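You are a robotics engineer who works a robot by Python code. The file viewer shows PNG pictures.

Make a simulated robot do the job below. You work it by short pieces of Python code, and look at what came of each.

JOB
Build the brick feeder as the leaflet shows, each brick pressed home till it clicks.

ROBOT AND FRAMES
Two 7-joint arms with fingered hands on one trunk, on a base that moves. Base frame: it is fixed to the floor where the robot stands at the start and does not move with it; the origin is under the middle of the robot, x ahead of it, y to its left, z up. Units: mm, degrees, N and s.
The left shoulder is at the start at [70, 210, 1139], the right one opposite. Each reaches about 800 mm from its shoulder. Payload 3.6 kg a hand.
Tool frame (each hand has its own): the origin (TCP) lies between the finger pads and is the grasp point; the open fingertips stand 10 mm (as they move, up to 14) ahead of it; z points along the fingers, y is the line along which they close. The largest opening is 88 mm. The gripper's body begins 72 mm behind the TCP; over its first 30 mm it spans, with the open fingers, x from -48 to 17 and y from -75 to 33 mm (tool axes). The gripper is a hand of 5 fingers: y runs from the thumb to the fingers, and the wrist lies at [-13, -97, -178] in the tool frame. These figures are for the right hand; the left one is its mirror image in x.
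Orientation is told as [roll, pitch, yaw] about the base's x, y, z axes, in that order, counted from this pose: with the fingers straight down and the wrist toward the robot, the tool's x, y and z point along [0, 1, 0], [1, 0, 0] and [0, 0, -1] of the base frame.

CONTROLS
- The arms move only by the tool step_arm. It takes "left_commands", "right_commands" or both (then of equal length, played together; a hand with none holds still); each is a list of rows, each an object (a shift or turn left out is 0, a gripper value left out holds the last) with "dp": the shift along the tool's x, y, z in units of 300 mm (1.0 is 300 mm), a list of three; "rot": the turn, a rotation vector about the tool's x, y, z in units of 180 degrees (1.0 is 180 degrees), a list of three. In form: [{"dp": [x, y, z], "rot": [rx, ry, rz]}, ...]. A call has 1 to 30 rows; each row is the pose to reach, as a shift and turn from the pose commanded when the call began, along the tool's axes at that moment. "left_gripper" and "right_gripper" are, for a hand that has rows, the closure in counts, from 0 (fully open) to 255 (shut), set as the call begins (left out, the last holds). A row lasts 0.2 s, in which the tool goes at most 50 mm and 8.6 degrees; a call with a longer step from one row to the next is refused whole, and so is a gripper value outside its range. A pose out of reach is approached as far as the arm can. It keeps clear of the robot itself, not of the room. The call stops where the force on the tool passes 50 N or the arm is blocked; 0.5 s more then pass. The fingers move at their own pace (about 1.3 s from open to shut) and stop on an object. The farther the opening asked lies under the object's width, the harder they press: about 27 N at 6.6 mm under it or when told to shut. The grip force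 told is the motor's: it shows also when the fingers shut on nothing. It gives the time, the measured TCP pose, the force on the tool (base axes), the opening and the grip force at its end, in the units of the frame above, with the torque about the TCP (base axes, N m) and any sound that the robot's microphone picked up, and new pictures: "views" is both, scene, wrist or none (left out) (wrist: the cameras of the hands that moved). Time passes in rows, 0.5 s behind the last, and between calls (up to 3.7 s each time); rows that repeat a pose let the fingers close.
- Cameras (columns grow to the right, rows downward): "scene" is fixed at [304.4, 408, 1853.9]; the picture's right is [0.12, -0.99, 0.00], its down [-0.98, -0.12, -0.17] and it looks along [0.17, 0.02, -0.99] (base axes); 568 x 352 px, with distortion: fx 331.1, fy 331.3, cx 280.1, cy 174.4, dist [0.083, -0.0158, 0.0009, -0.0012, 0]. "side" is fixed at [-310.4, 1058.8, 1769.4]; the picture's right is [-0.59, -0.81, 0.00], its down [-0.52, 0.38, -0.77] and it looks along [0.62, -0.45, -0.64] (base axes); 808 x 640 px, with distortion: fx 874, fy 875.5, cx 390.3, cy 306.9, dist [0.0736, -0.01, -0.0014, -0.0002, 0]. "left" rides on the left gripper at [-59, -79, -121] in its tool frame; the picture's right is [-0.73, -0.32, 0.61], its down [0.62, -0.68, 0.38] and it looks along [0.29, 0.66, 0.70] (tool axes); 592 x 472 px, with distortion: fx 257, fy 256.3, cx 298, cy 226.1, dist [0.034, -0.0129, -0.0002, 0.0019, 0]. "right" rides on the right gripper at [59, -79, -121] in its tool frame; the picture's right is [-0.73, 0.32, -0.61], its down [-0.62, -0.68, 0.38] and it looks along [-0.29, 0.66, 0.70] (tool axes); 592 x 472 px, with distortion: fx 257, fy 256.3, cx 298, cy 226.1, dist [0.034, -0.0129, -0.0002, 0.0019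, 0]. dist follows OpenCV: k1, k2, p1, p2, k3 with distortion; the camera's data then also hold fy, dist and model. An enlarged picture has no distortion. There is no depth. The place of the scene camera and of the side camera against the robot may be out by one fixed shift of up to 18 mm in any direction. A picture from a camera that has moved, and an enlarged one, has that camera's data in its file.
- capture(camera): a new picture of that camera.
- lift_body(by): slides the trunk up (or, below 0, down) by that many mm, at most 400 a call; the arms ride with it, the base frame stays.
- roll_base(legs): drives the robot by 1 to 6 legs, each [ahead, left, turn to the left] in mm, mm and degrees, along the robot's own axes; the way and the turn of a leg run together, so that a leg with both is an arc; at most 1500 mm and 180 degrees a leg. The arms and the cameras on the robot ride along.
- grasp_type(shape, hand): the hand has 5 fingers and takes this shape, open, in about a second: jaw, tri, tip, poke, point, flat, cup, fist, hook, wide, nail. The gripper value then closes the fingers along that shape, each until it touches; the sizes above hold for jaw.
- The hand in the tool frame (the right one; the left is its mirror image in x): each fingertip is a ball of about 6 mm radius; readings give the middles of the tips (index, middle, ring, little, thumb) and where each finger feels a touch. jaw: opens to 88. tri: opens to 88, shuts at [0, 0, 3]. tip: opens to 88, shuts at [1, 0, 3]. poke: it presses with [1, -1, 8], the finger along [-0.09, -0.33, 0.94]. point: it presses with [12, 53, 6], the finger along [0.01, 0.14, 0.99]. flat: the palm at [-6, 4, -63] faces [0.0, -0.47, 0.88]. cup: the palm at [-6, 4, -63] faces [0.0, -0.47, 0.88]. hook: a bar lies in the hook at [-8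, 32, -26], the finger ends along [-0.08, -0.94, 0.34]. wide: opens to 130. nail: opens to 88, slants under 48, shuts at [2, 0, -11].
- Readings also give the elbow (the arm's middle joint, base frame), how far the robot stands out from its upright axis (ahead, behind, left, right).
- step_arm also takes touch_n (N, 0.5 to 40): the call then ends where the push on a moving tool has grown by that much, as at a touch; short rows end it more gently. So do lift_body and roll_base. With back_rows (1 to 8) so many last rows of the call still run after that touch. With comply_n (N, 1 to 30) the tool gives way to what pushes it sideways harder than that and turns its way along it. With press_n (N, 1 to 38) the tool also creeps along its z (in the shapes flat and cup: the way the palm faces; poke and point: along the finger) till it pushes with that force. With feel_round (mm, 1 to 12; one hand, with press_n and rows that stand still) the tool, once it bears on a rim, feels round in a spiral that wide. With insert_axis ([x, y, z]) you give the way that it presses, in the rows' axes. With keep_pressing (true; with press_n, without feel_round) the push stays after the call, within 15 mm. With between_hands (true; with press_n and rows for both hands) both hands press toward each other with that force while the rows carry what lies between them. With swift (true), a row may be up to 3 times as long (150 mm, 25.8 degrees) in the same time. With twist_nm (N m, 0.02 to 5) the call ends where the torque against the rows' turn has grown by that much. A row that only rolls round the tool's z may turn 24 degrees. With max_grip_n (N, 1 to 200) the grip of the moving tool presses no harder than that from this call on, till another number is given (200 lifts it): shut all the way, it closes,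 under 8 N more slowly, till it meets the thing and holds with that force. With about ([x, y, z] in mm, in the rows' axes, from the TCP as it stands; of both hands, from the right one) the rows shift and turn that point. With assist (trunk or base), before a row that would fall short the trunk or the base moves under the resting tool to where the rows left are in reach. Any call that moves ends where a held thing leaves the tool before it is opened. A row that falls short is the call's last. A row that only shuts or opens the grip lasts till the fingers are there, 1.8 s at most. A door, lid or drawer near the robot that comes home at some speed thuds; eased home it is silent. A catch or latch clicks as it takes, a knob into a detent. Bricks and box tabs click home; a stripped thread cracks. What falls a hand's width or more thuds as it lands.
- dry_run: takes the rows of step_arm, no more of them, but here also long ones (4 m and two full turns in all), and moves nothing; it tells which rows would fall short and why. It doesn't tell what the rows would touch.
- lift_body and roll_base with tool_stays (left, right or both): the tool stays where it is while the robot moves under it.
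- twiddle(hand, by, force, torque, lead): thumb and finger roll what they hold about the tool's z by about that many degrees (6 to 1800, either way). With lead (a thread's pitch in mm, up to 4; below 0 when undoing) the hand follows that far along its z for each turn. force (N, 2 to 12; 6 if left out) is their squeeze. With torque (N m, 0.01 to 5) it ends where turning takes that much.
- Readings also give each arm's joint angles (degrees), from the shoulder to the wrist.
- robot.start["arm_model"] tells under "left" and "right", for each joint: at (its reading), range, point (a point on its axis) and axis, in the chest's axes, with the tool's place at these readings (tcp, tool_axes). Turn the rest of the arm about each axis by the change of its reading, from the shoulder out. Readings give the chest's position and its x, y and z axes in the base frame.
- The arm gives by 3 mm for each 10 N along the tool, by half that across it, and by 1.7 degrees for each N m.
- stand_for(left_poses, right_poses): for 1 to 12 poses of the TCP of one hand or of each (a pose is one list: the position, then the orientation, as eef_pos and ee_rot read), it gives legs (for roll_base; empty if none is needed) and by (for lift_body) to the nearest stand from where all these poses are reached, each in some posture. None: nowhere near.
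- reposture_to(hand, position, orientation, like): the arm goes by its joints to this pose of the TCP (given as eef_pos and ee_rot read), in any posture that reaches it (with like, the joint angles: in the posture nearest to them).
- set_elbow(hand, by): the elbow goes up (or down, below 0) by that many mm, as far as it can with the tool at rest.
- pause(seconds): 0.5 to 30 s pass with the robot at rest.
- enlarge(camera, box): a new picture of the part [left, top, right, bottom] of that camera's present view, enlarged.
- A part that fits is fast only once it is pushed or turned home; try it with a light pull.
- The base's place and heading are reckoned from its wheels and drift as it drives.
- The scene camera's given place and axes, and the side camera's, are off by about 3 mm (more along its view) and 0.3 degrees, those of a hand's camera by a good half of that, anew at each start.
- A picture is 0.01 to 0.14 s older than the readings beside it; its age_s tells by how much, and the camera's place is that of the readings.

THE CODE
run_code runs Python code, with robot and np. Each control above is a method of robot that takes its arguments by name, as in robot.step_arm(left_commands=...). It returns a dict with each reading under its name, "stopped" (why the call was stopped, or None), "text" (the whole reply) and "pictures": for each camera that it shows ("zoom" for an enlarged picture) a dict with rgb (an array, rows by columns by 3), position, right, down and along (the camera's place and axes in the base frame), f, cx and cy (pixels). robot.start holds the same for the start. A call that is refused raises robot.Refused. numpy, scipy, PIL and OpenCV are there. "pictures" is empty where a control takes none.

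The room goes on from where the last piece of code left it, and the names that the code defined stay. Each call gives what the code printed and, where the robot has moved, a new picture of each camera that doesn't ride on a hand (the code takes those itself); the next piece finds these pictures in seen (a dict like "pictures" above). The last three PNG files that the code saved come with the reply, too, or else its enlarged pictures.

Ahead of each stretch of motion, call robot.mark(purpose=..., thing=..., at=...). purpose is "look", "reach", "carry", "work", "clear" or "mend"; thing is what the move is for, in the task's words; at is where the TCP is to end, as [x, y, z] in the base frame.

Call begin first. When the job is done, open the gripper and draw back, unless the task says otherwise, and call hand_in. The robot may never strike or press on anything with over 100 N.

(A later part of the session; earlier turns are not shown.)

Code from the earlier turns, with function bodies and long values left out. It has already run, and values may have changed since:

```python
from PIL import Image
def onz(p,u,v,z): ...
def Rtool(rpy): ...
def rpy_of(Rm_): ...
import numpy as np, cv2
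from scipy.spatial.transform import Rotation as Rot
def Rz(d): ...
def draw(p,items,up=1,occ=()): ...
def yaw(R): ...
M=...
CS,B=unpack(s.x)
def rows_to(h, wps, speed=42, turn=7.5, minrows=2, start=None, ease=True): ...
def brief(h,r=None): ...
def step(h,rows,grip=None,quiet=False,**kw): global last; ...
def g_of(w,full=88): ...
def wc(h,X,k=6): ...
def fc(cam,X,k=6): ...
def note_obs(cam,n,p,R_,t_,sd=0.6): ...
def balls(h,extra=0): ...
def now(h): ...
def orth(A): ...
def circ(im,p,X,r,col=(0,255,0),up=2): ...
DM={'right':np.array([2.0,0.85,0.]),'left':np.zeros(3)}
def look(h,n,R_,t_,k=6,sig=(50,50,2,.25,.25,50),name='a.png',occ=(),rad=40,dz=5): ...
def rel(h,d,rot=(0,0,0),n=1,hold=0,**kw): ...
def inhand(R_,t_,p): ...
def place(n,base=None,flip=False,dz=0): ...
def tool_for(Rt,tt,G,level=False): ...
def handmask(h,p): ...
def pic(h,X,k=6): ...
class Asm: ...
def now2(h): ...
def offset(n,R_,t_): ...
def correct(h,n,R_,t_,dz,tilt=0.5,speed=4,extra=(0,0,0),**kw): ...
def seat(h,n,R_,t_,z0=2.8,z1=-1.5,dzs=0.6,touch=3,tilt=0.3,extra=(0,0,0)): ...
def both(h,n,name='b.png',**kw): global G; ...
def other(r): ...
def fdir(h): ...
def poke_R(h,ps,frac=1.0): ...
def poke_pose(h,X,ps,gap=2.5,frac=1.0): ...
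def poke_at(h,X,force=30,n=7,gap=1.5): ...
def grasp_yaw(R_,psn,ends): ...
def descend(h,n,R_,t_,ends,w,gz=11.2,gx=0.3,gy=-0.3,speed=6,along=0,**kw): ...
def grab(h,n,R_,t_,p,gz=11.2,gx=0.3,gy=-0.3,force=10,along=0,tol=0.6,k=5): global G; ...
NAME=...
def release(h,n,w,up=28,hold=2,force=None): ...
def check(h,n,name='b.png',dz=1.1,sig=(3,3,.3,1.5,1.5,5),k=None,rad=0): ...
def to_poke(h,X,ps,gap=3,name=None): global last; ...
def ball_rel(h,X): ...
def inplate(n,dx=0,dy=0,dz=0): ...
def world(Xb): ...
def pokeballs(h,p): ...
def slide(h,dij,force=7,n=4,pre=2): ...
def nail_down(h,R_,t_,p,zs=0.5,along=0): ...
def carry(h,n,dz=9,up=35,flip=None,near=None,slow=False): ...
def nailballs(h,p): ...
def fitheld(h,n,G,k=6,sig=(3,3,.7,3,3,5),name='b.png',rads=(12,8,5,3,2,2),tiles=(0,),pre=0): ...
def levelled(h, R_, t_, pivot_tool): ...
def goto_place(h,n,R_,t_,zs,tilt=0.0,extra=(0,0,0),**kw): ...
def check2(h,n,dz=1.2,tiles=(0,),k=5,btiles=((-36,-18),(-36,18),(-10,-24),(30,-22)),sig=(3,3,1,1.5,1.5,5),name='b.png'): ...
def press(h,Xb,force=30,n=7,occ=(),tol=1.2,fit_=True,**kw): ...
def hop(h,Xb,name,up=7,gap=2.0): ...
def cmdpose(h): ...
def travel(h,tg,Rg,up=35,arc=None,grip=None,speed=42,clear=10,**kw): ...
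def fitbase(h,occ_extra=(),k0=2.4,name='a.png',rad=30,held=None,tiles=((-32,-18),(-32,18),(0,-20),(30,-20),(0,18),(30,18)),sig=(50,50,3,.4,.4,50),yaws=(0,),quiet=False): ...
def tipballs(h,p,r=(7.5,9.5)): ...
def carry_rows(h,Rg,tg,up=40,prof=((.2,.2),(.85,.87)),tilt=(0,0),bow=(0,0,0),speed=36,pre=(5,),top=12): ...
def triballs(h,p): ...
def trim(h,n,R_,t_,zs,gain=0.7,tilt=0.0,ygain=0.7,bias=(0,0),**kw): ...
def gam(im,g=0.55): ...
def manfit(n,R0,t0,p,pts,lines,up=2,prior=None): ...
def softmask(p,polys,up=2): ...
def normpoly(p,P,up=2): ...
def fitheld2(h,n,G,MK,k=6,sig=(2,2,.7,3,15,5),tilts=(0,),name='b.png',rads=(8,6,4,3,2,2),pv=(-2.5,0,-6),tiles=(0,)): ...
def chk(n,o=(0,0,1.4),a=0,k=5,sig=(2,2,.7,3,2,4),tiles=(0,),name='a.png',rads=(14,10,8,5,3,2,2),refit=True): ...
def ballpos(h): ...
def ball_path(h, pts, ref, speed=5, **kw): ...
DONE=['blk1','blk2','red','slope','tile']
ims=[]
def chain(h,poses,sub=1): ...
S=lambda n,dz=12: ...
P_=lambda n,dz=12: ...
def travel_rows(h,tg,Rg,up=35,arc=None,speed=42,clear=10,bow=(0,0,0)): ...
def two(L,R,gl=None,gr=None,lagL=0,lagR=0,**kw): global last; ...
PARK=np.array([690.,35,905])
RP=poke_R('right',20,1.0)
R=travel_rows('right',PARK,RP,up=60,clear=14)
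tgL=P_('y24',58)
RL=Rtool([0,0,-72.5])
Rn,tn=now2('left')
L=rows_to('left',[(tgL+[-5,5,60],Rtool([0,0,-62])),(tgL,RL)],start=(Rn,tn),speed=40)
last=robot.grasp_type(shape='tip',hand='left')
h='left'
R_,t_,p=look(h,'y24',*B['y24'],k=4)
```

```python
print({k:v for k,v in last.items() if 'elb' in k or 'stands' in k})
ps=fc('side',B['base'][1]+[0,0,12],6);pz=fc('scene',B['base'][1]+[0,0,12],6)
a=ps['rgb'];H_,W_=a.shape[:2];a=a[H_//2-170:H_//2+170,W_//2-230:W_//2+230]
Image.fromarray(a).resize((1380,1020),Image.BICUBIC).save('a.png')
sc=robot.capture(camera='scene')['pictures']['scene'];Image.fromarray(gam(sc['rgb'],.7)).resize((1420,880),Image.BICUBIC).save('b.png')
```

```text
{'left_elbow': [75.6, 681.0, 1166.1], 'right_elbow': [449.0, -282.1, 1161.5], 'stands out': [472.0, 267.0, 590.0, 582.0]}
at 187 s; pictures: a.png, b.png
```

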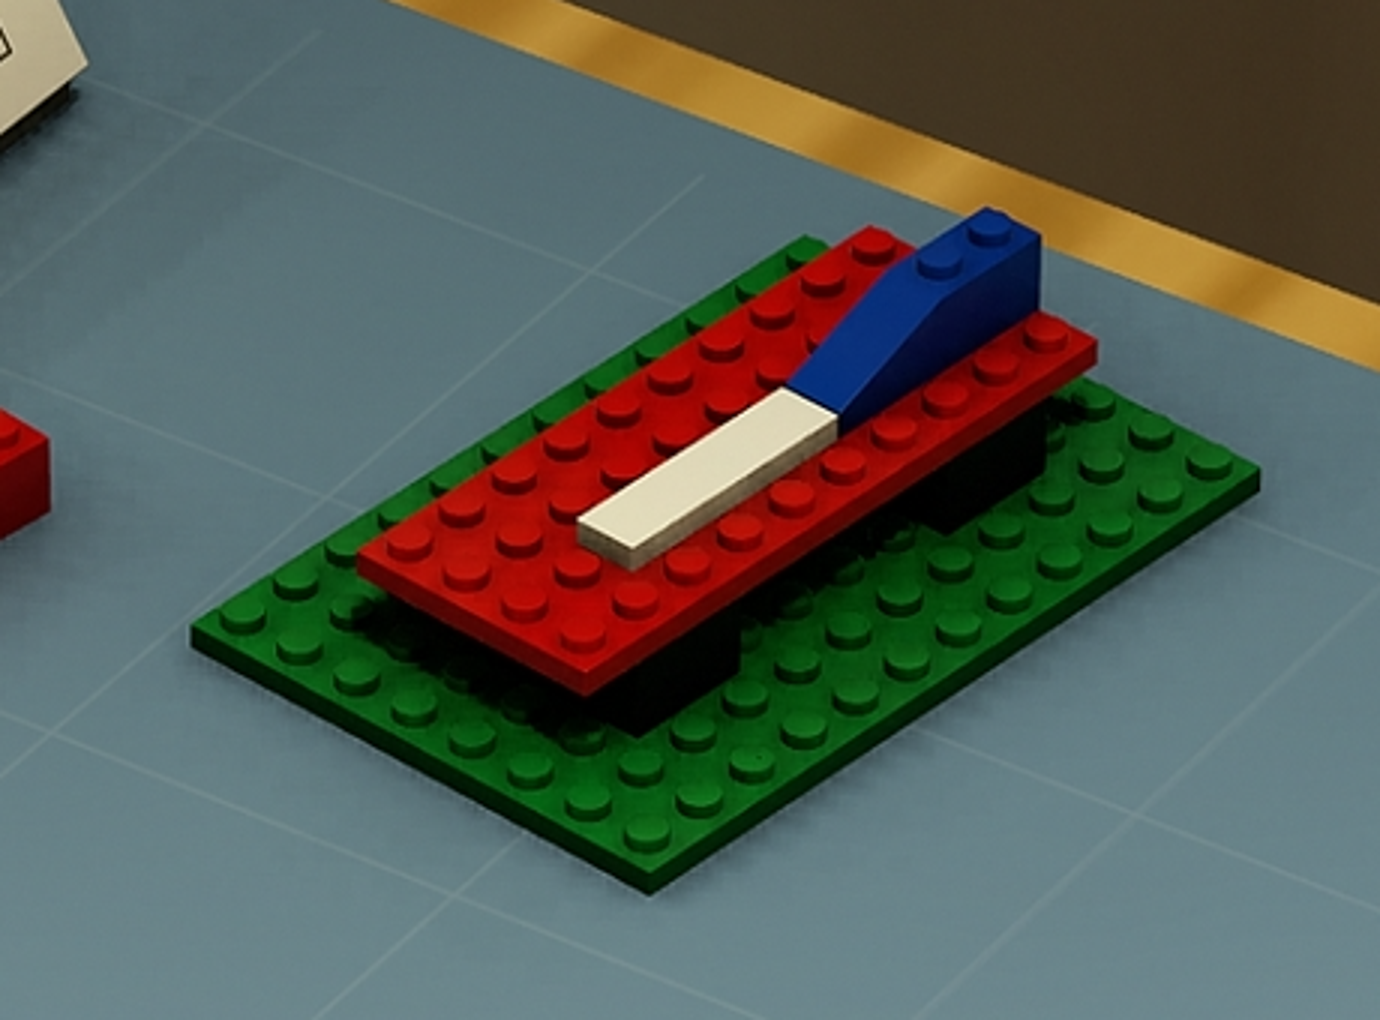

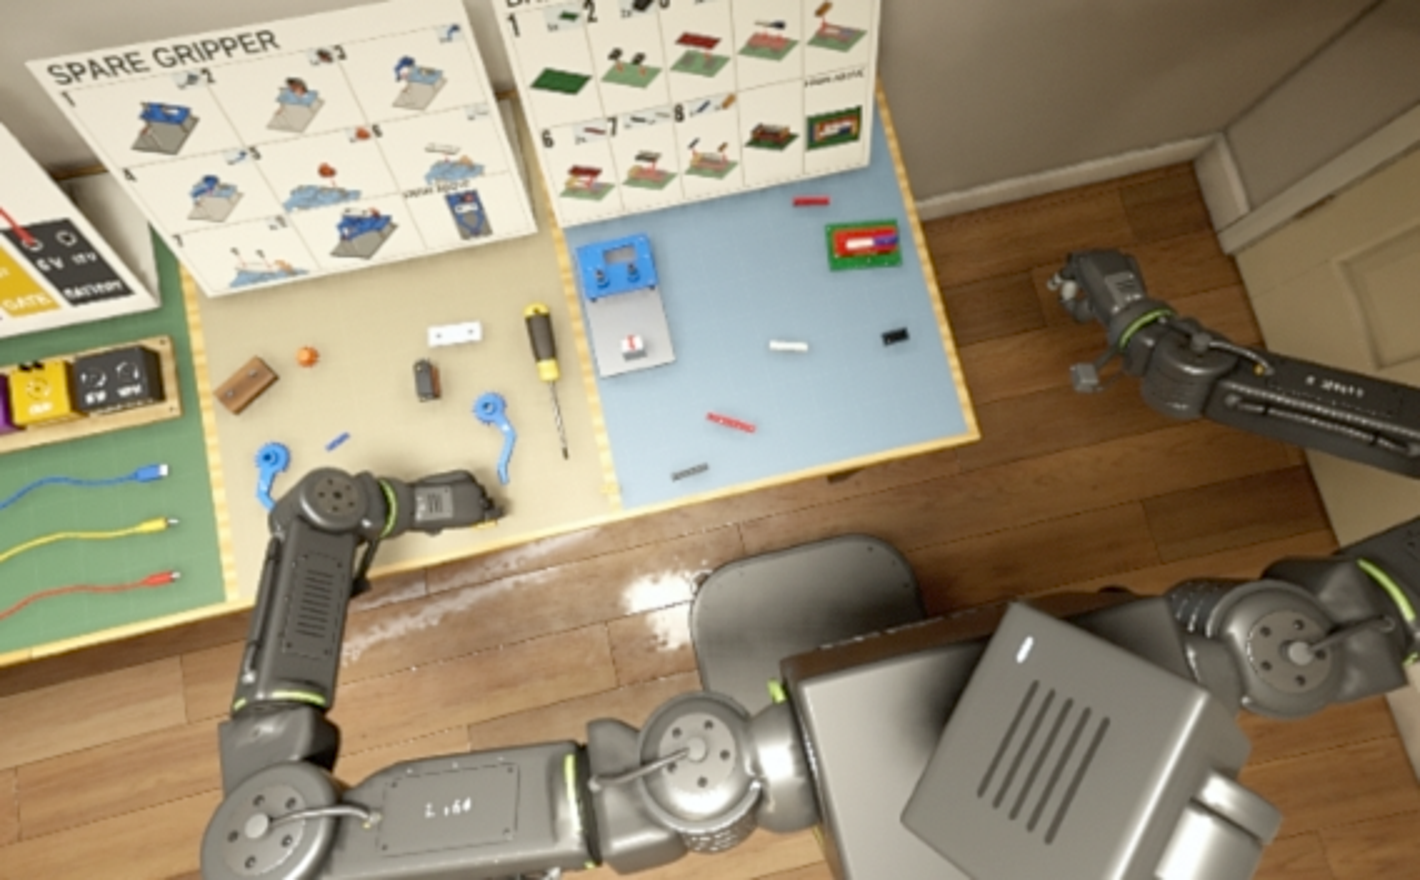

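```python
hd=np.radians(20.6);lft=np.array([-np.sin(hd),np.cos(hd),0]);c0=np.array([169.5,165.6,0])
for u,v in[(1240,280),(1340,540),(1195,160)]:
    X=onz(sc,u/2.5,v/2.5,0);print(X,(X-c0)@lft)
print(M['slope'].prof)
DM['left']=np.array([0.5,-0.1,0])
R_,t_,p=look(h,'y24',R_,t_,k=4,name=None,rad=10)
r=descend(h,'y24',R_,t_,True,46,gz=13.0,speed=14)
R_,t_,p=look(h,'y24',R_,t_,k=4.5,rad=30)
```

```text
[1148.24 -765.44    0.  ] -1215.8706635258507
[ 565.01 -993.77    0.  ] -1224.3931895946082
[1440.49 -653.92    0.  ] -1214.311353893978
[(-15.9, 0), (15.9, 0), (15.9, 9.6), (0, 9.6), (-15.9, 3.2)]
y24 [338.07 681.68 797.28] -72.24 {'x': array([ 0.08,  0.  , -0.41,  0.02, -0.04,  0.01]), 'n': 258, 'inl': 0.94, 'sd': array([0.25, 0.19, 0.53, 0.23, 0.23, 0.22])}
  tool [337.53 683.95 856.38] [  0.06  -0.01 -72.6 ] in tool [-0.23  2.32 59.1 ] rel yaw 0.36
t 188.6 stop None pos [339.6, 681.7, 811.2] rot [-0.1, 0.0, -72.1] F [0.3, 0.0, 0.2] M [-0.01, -0.01, 0.01] gap 45.7 grip 0.0
  tips [[1.0, 29.0, 4.3], [6.8, -3.2, -39.4], [20.7, -5.6, -46.1], [30.2, -6.9, -51.9], [-0.3, -29.3, 2.8]] q [58.6, 85.6, -91.9, 90.3, 129.7, -62.5, -109.5]
   left joints allow a turn about the tool's z of [110.0, -60.0]
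y24 [336.47 681.98 798.09] -72.27 {'x': array([-0.57,  0.31,  0.81,  0.05, -0.09, -0.03]), 'n': 240, 'inl': 0.93, 'sd': array([0.24, 0.18, 0.38, 0.22, 0.22, 0.19])}
  tool [338.43 682.16 812.29] [ -0.19   0.01 -72.08] in tool [-1.88 -0.43 14.21] rel yaw -0.19
at 189 s; pictures: scene, side, a.png
```

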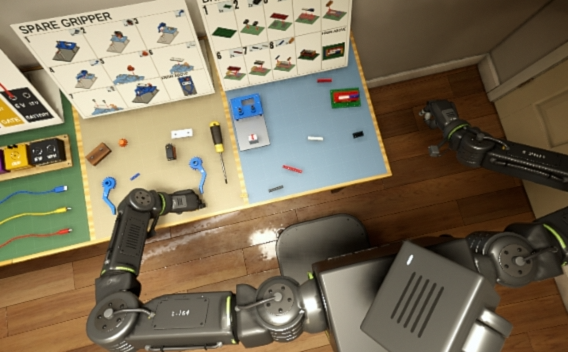

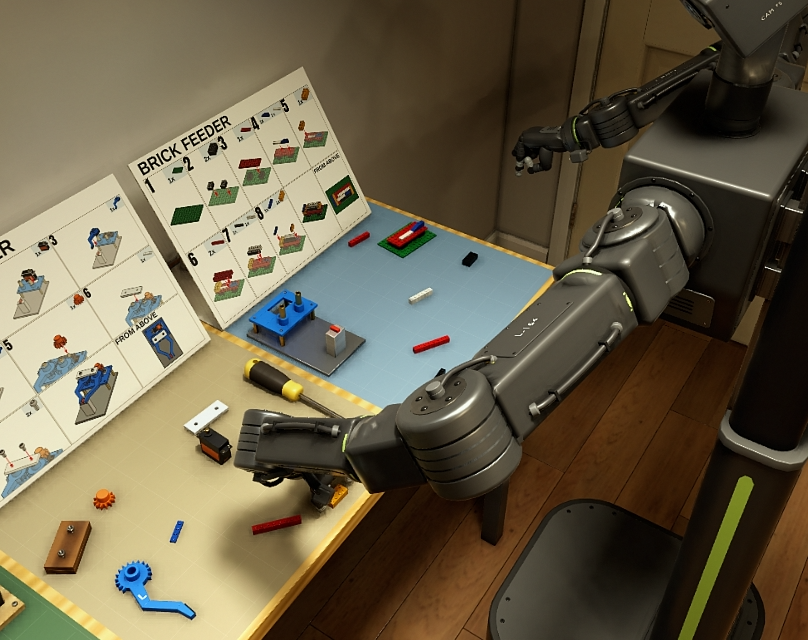

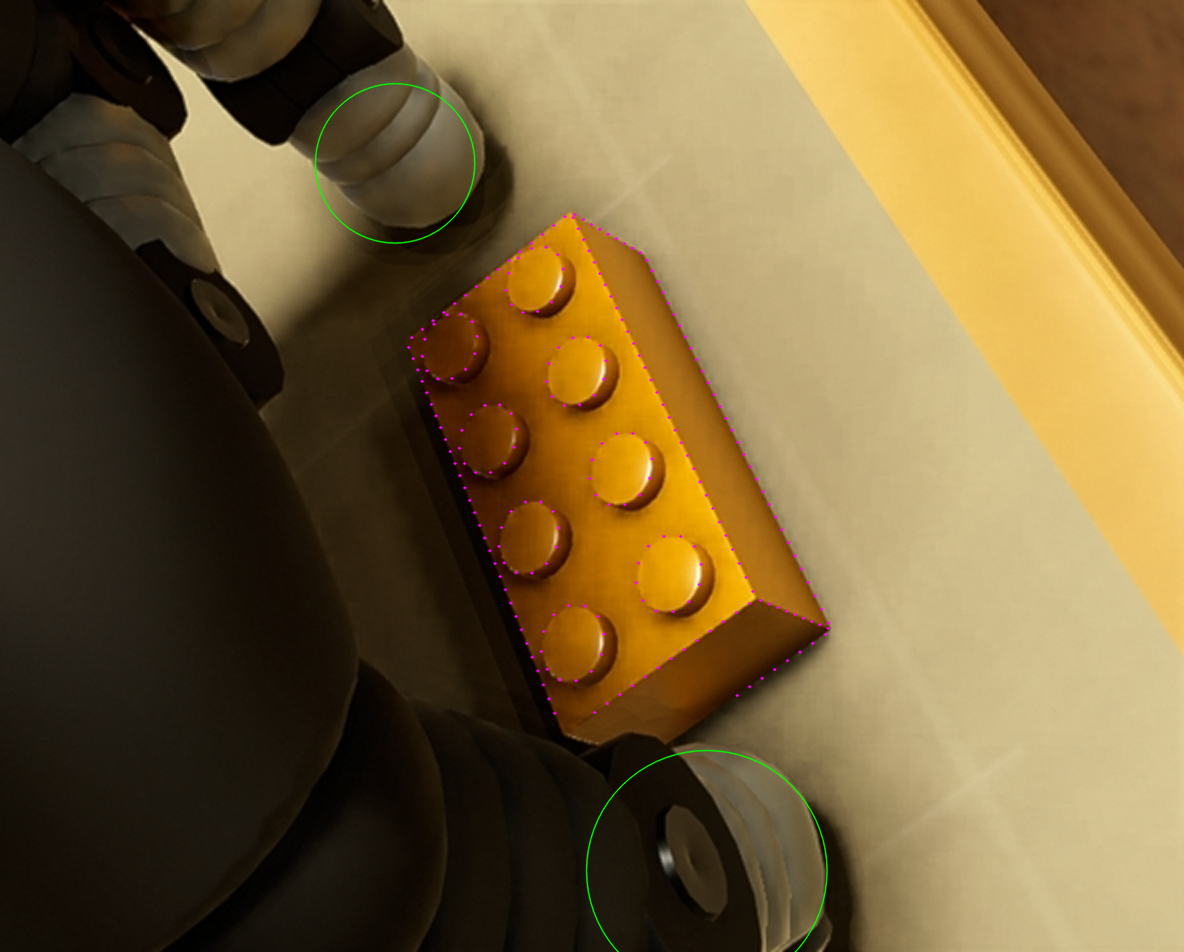

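```python
DM['left']=np.array([0.3,0,0])
R_,t_,p=grab(h,'y24',R_,t_,p,gz=11.0,gx=0.0,force=10,k=4.5)
```

```text
t 189.9 stop None pos [337.4, 680.9, 810.8] rot [-0.1, -0.1, -72.1] F [1.0, -1.2, 4.9] M [-0.07, -0.04, 0.0] gap 34.8 grip 0.1
  tips [[-0.8, 24.0, 3.7], [6.8, -3.2, -39.4], [20.7, -5.6, -46.1], [30.2, -6.9, -51.9], [-0.3, -24.0, 3.2]] q [58.3, 85.7, -92.0, 90.4, 130.0, -62.2, -109.9]
   left_mean force [0.69, -0.26, 4.28]
   left_touch [[-1.9, 27.4, 10.1], None, None, None, [-3.2, -26.2, 10.3]]
   right_mean force [0.03, 0.02, 0.26]
   left joints allow a turn about the tool's z of [110.0, -60.0]
y24 [338.49 677.95 797.99] -72.85 {'x': array([ 0.25, -0.28, -0.1 ,  0.02, -0.55, -0.58]), 'n': 214, 'inl': 0.92, 'sd': array([0.34, 0.28, 0.47, 0.45, 0.45, 0.23])}
  tool [337.52 680.13 811.27] [  0.03  -0.1  -72.19] in tool [ 0.25  2.35 13.28] rel yaw -0.66
at 190 s; pictures: scene, side, a.png
```

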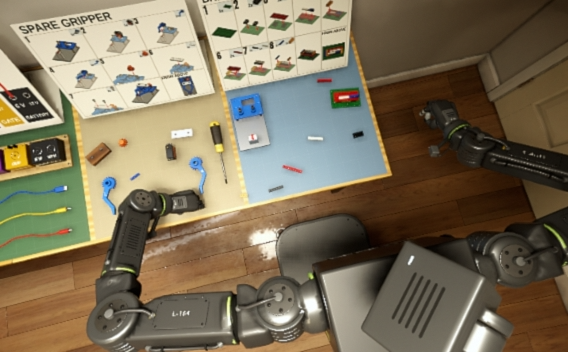

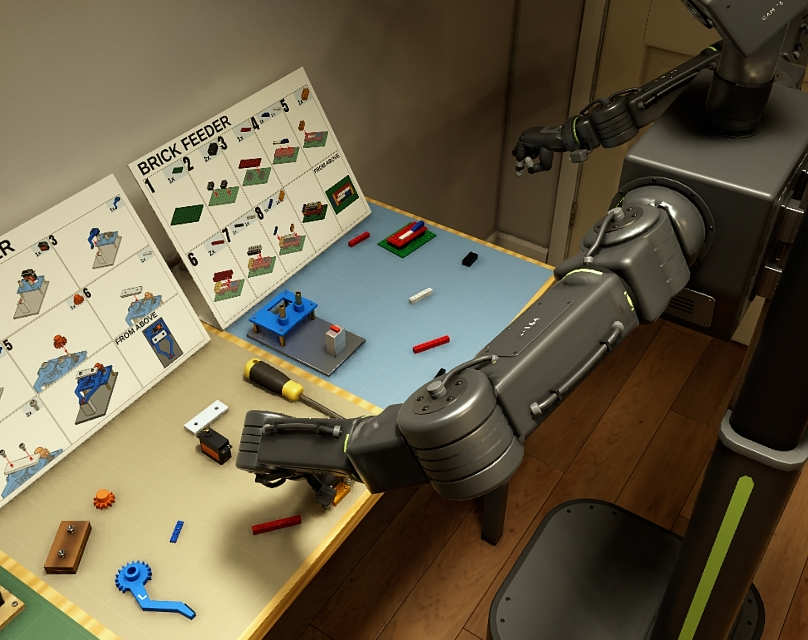

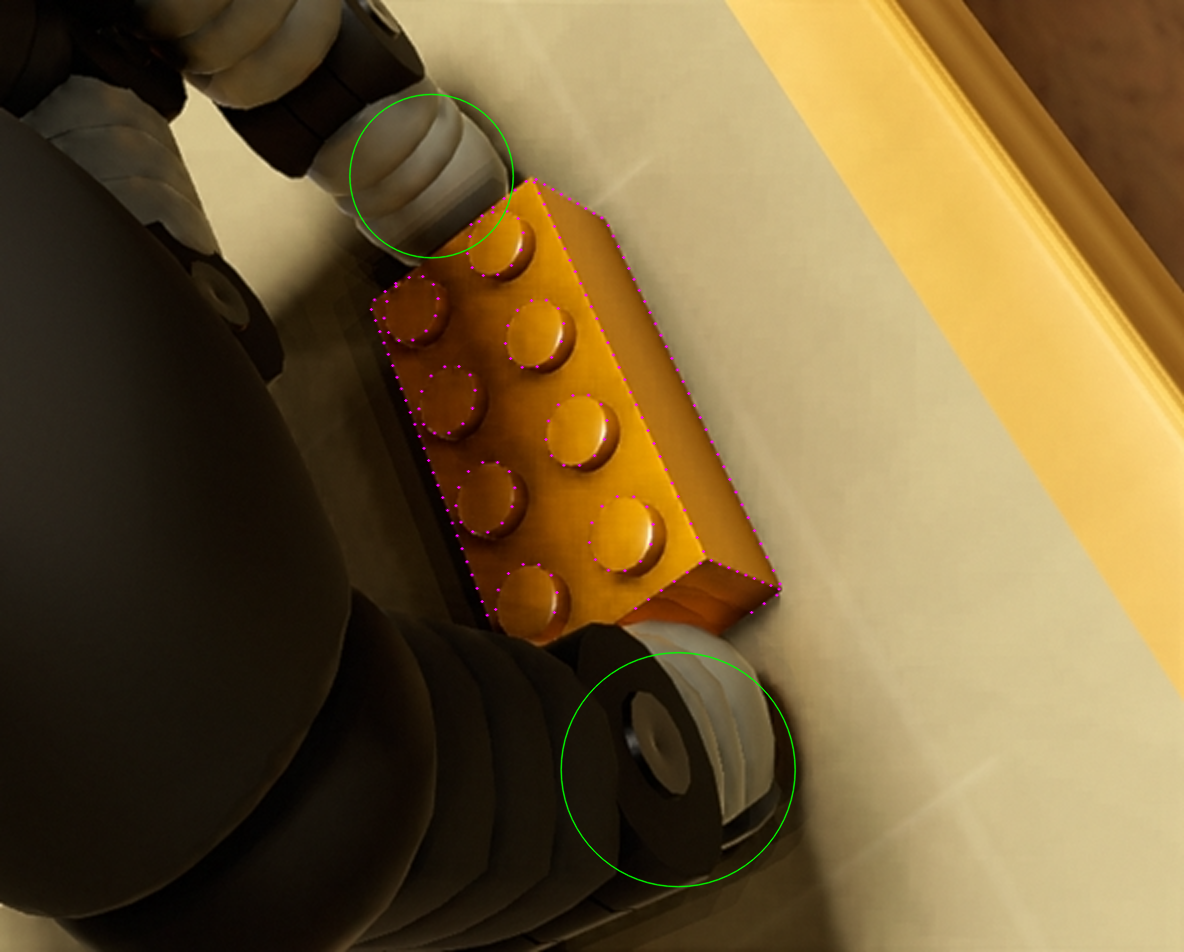

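```python
DM['left']=np.array([0.0,-0.8,-4.2])
r=rel(h,[0,0,-3.0],n=1,hold=1,grip=255,max_grip_n=10)
R_,t_,p=look(h,'y24',R_,t_,k=4.5,sig=(50,50,5,2,2,50),rad=25);G=inhand(R_,t_,p)
```

```text
t 191.8 stop None pos [335.9, 679.0, 811.1] rot [-0.1, 0.0, -72.1] F [0.7, 0.1, 1.6] M [0.02, 0.01, 0.0] gap 25.1 grip 10.0
  tips [[0.2, 19.7, 3.7], [7.5, -1.6, -48.5], [20.8, -5.1, -54.7], [30.2, -5.7, -58.3], [-0.4, -18.3, 3.2]] q [58.3, 86.0, -92.0, 90.7, 129.8, -62.1, -109.8]
   left_touch [[-1.2, 17.0, 4.4], None, None, None, [-0.2, -15.0, 2.8]]
   left joints allow a turn about the tool's z of [110.0, -60.0]
y24 [335.16 679.54 801.54] -73.36 {'x': array([-2.47,  2.55,  3.55,  0.07,  0.39, -0.51]), 'n': 180, 'inl': 0.9, 'sd': array([0.46, 0.41, 0.66, 0.68, 0.52, 0.33])}
  tool [336.4  680.56 810.87] [ -0.03  -0.   -72.13] in tool [-1.48  0.59  9.33] rel yaw -1.22
at 192 s; pictures: scene, side, a.png
```

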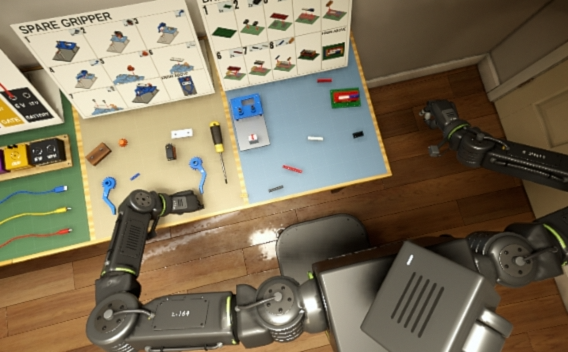

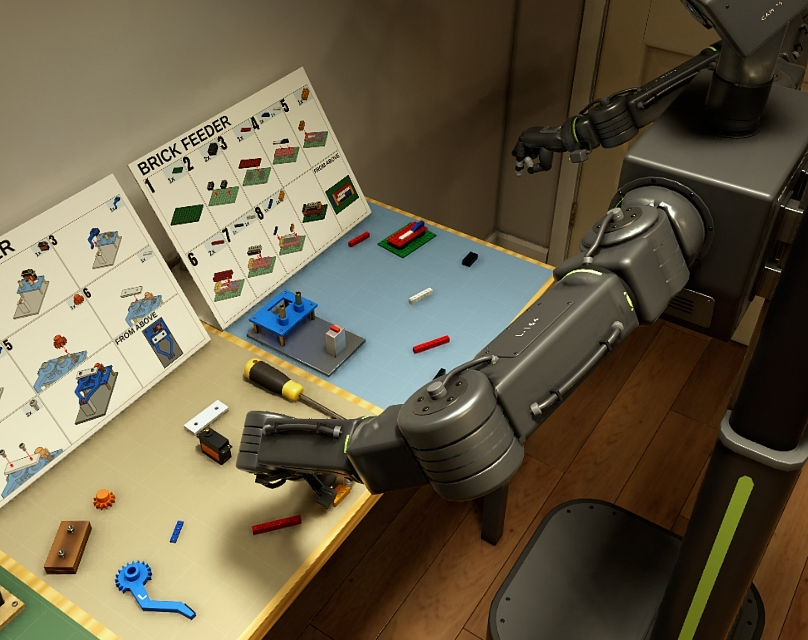

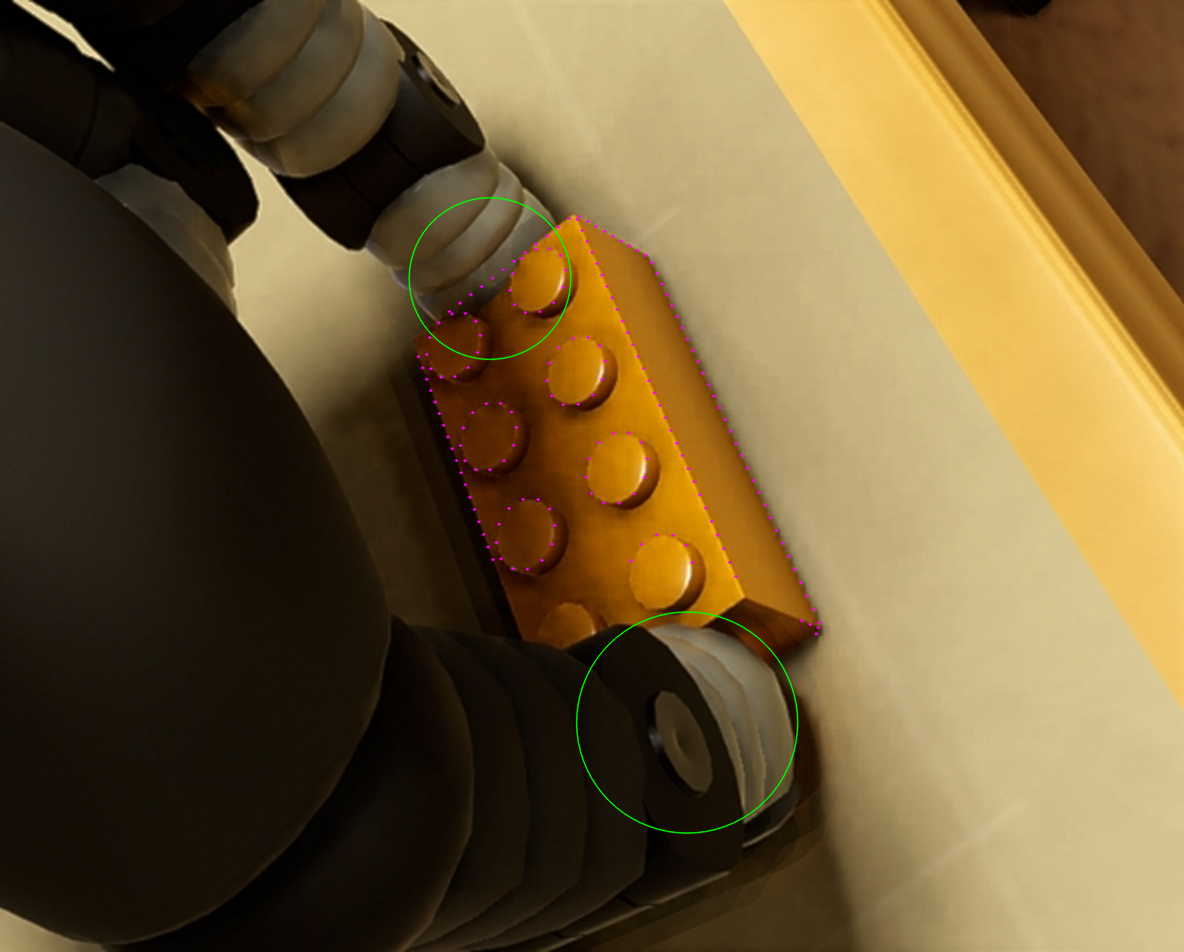

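```python
def carry2(h,n,near,dz=9,up=70,extra=(0,0,0),dyaw=0,**kw):
    c=[]
    for fl in(0,1):
        Rt,tt=place(n,flip=fl,dz=dz);Rg,tg=tool_for(Rz(dyaw)@Rt,tt+B['base'][0]@np.array(extra,float),G,True);c.append((abs((rpy_of(Rg)[2]-near+180)%360-180),fl,Rg,tg))
    _,fl,Rg,tg=min(c,key=lambda v:v[0]);print('to',tg,rpy_of(Rg),'flip',fl)
    rows=carry_rows(h,Rg,tg,up=up,**kw)
    d_=robot.dry_run(**{h+'_commands':rows})['text']
    if not d_.startswith('every row'): print(d_);raise RuntimeError('out of reach')
    robot.mark(purpose='carry',thing=NAME[n],at=(tg-[0,0,dz]).tolist())
    print(len(rows),'rows');return step(h,rows)
r=carry2(h,'y24',12,dz=10,up=65,extra=(-1,0,0),speed=40)
TL=((-20,-26),(0,-22),(30,-20),(0,14),(30,14),(10,0))
Rb,tb,p0=fitbase(h,held=('y24',G),rad=40,tiles=TL)
G,R_,t_=fitheld(h,'y24',G,k=4.5);offset('y24',R_,t_)
```

```text
to [749.49 282.01 836.35] [ 0.    0.   13.05] flip 0
18 rows
t 195.9 stop None pos [750.3, 280.6, 836.8] rot [-0.2, -0.1, 12.9] F [-0.1, 1.4, 0.5] M [0.0, 0.0, -0.02] gap 25.7 grip 10.4
  tips [[0.2, 19.7, 3.7], [7.5, -1.6, -48.5], [21.2, -3.4, -55.2], [31.4, -3.9, -59.2], [-2.4, -18.8, 2.1]] q [65.3, 0.6, -85.3, 67.2, 31.3, -67.1, 67.9]
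   left_touch [[-2.0, 17.4, 2.1], None, None, None, [-2.0, -14.3, 1.5]]
   left joints allow a turn about the tool's z of [80.0, -50.0]
base [758.29 247.58 801.96] 11.86 tilt [0.14 0.02] {'n': 3874, 'inl': 0.79, 'sd': array([0.03, 0.02, 0.05, 0.06, 0.04, 0.03])}
y24 in hand [-2.44  0.85  9.66] tilt in tool [  1.64   0.97 -57.27] {'x': array([-0.72,  0.36,  0.33,  0.94, -2.01, -2.93]), 'n': 177, 'inl': 0.95, 'sd': array([0.22, 0.35, 0.49, 0.63, 0.47, 0.3 ])}
y24 off place (i,j,z) mm [ 0.67 -0.03 10.24] turn [-0.76 -1.69  2.86]
at 196 s; pictures: scene, side, a.png, b.png
```

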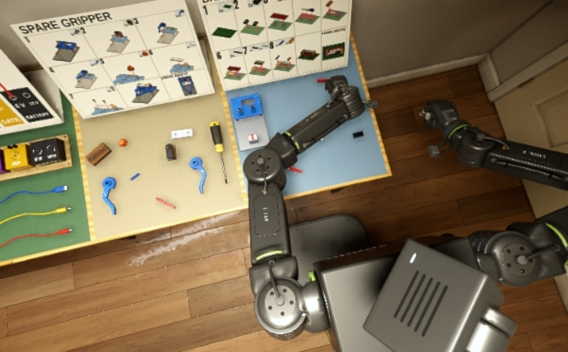

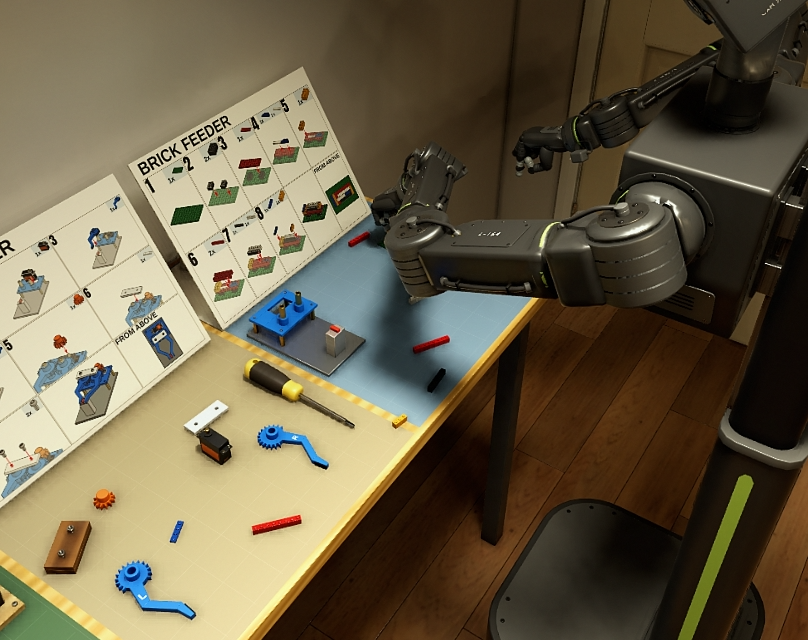

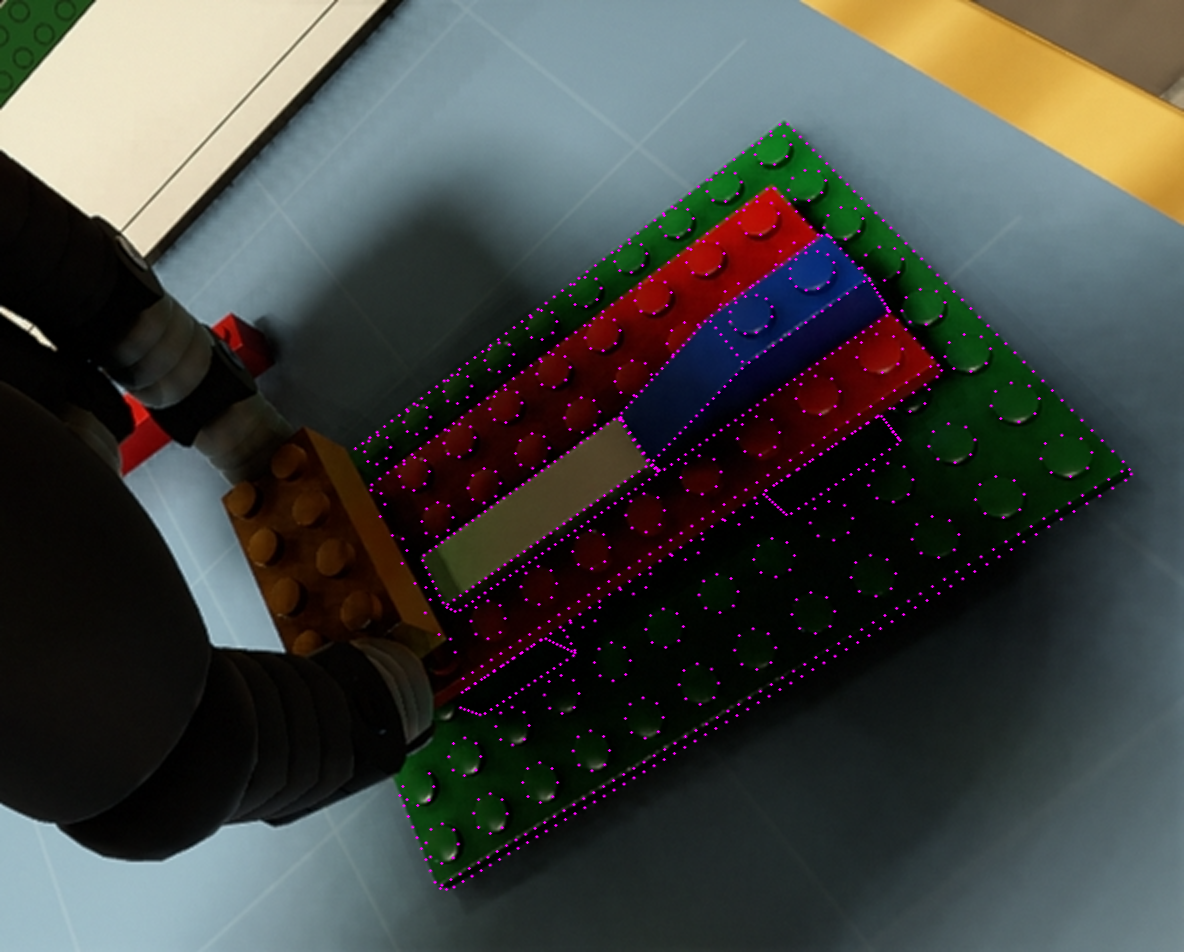

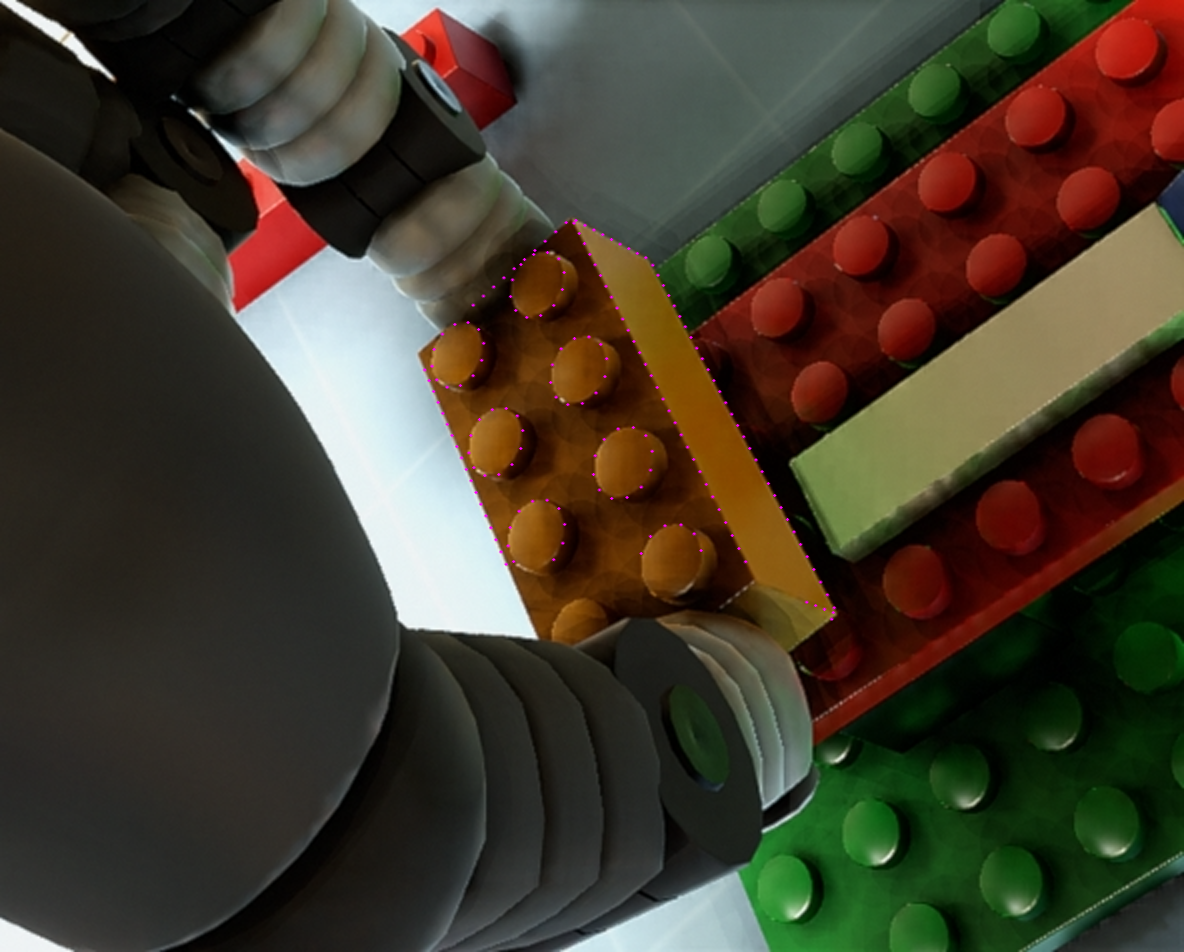

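```python
def both2(h,n,tiles=None,k=4.5,**kw):
    global G
    fitbase(h,held=(n,G),name=None,tiles=tiles or TL);G,R_,t_=fitheld(h,n,G,k=k,**kw);offset(n,R_,t_);return R_,t_
r=correct(h,'y24',R_,t_,dz=4.0,tilt=0.7,extra=(-0.3,0,0))
R_,t_=both2(h,'y24')
```

```text
y24 off place (i,j,z) mm [ 0.67 -0.03 10.24] turn [-0.76 -1.69  2.86]
t 197.9 stop None pos [749.0, 283.5, 830.2] rot [1.1, -0.7, 10.1] F [0.6, -0.2, 0.0] M [-0.03, -0.02, 0.01] gap 25.7 grip 9.4
  tips [[0.2, 19.7, 3.7], [7.5, -1.6, -48.5], [21.2, -3.4, -55.2], [31.4, -3.9, -59.2], [-1.0, -19.4, 2.2]] q [64.9, 1.3, -86.1, 67.3, 30.9, -65.1, 65.4]
   left_touch [[0.3, 17.1, 3.0], None, None, None, [-0.8, -15.6, 2.2]]
   left joints allow a turn about the tool's z of [80.0, -50.0]
base [757.69 248.64 801.58] 11.66 tilt [0.19 0.  ] {'n': 3736, 'inl': 0.77, 'sd': array([0.03, 0.02, 0.05, 0.06, 0.04, 0.04])}
y24 in hand [-1.84  0.93  9.86] tilt in tool [  1.27   0.87 -57.28] {'x': array([ 0.56,  0.07,  0.2 , -0.14,  0.34,  1.57]), 'n': 186, 'inl': 0.94, 'sd': array([0.22, 0.34, 0.47, 0.62, 0.47, 0.26])}
y24 off place (i,j,z) mm [-2.93 -0.01  3.  ] turn [-0.09 -0.18 -1.5 ]
at 198 s; pictures: scene, side, b.png
```

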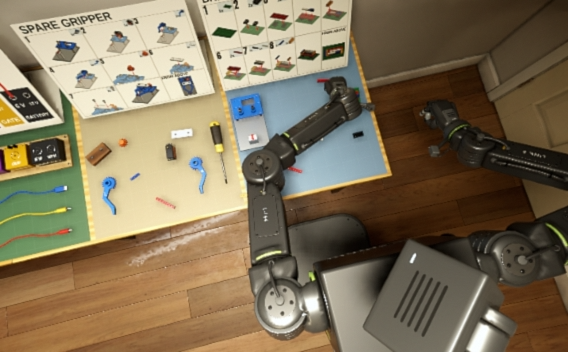

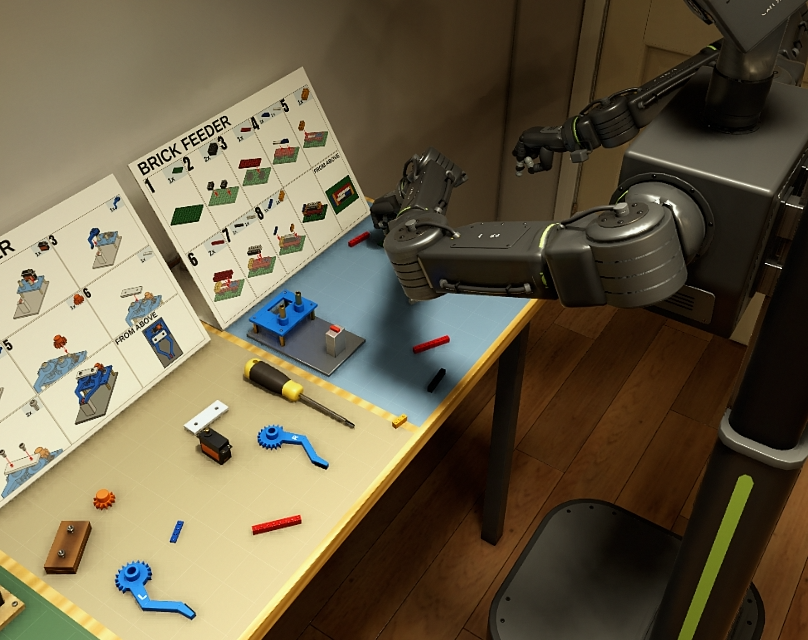

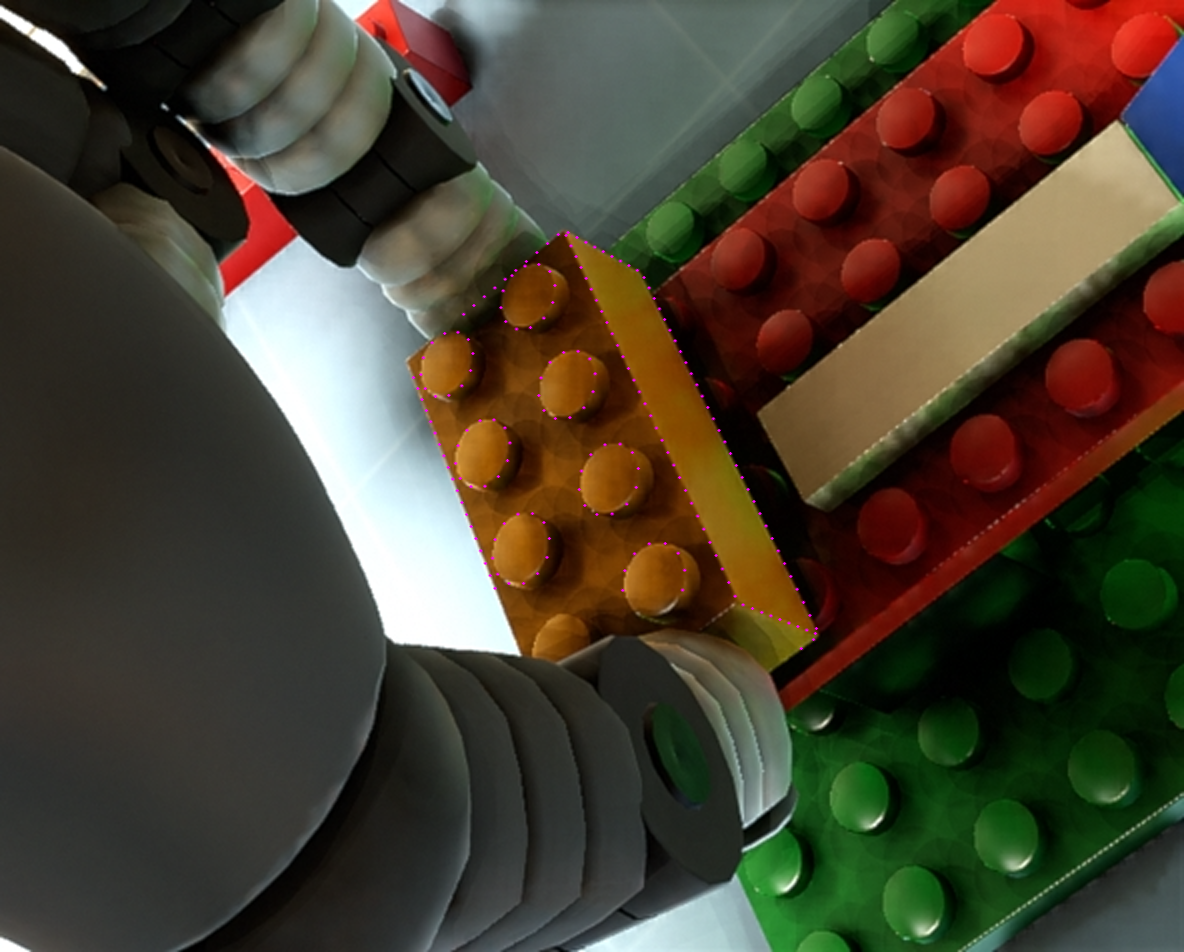

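```python
r=trim(h,'y24',R_,t_,[2.9,2.8],gain=0.85,ygain=0.8)
R_,t_=both2(h,'y24')
```

```text
y24 off place (i,j,z) mm [-2.93 -0.01  3.  ] turn [-0.09 -0.18 -1.5 ]
t 198.7 stop None pos [750.2, 281.1, 829.1] rot [1.1, -0.5, 11.3] F [-0.1, 0.2, -0.3] M [0.0, 0.01, 0.0] gap 25.7 grip 9.7
  tips [[0.2, 19.7, 3.7], [7.5, -1.6, -48.5], [21.2, -3.4, -55.2], [31.4, -3.9, -59.2], [-1.0, -19.4, 2.2]] q [64.9, 0.5, -86.0, 66.5, 30.7, -65.9, 66.3]
   left_touch [[-0.1, 16.5, 2.9], None, None, None, [-1.1, -14.6, 2.6]]
   left joints allow a turn about the tool's z of [80.0, -50.0]
base [757.26 248.58 801.44] 11.76 tilt [ 0.2  -0.05] {'n': 3699, 'inl': 0.77, 'sd': array([0.03, 0.02, 0.05, 0.06, 0.04, 0.04])}
y24 in hand [-1.79  1.04  9.98] tilt in tool [  1.23   0.73 -57.28] {'x': array([ 0.04,  0.09,  0.12, -0.14,  0.04,  0.05]), 'n': 186, 'inl': 0.92, 'sd': array([0.21, 0.34, 0.47, 0.62, 0.46, 0.26])}
y24 off place (i,j,z) mm [-1.27  0.61  3.02] turn [-0.08 -0.12 -0.38]
at 199 s; pictures: scene, side, b.png
```

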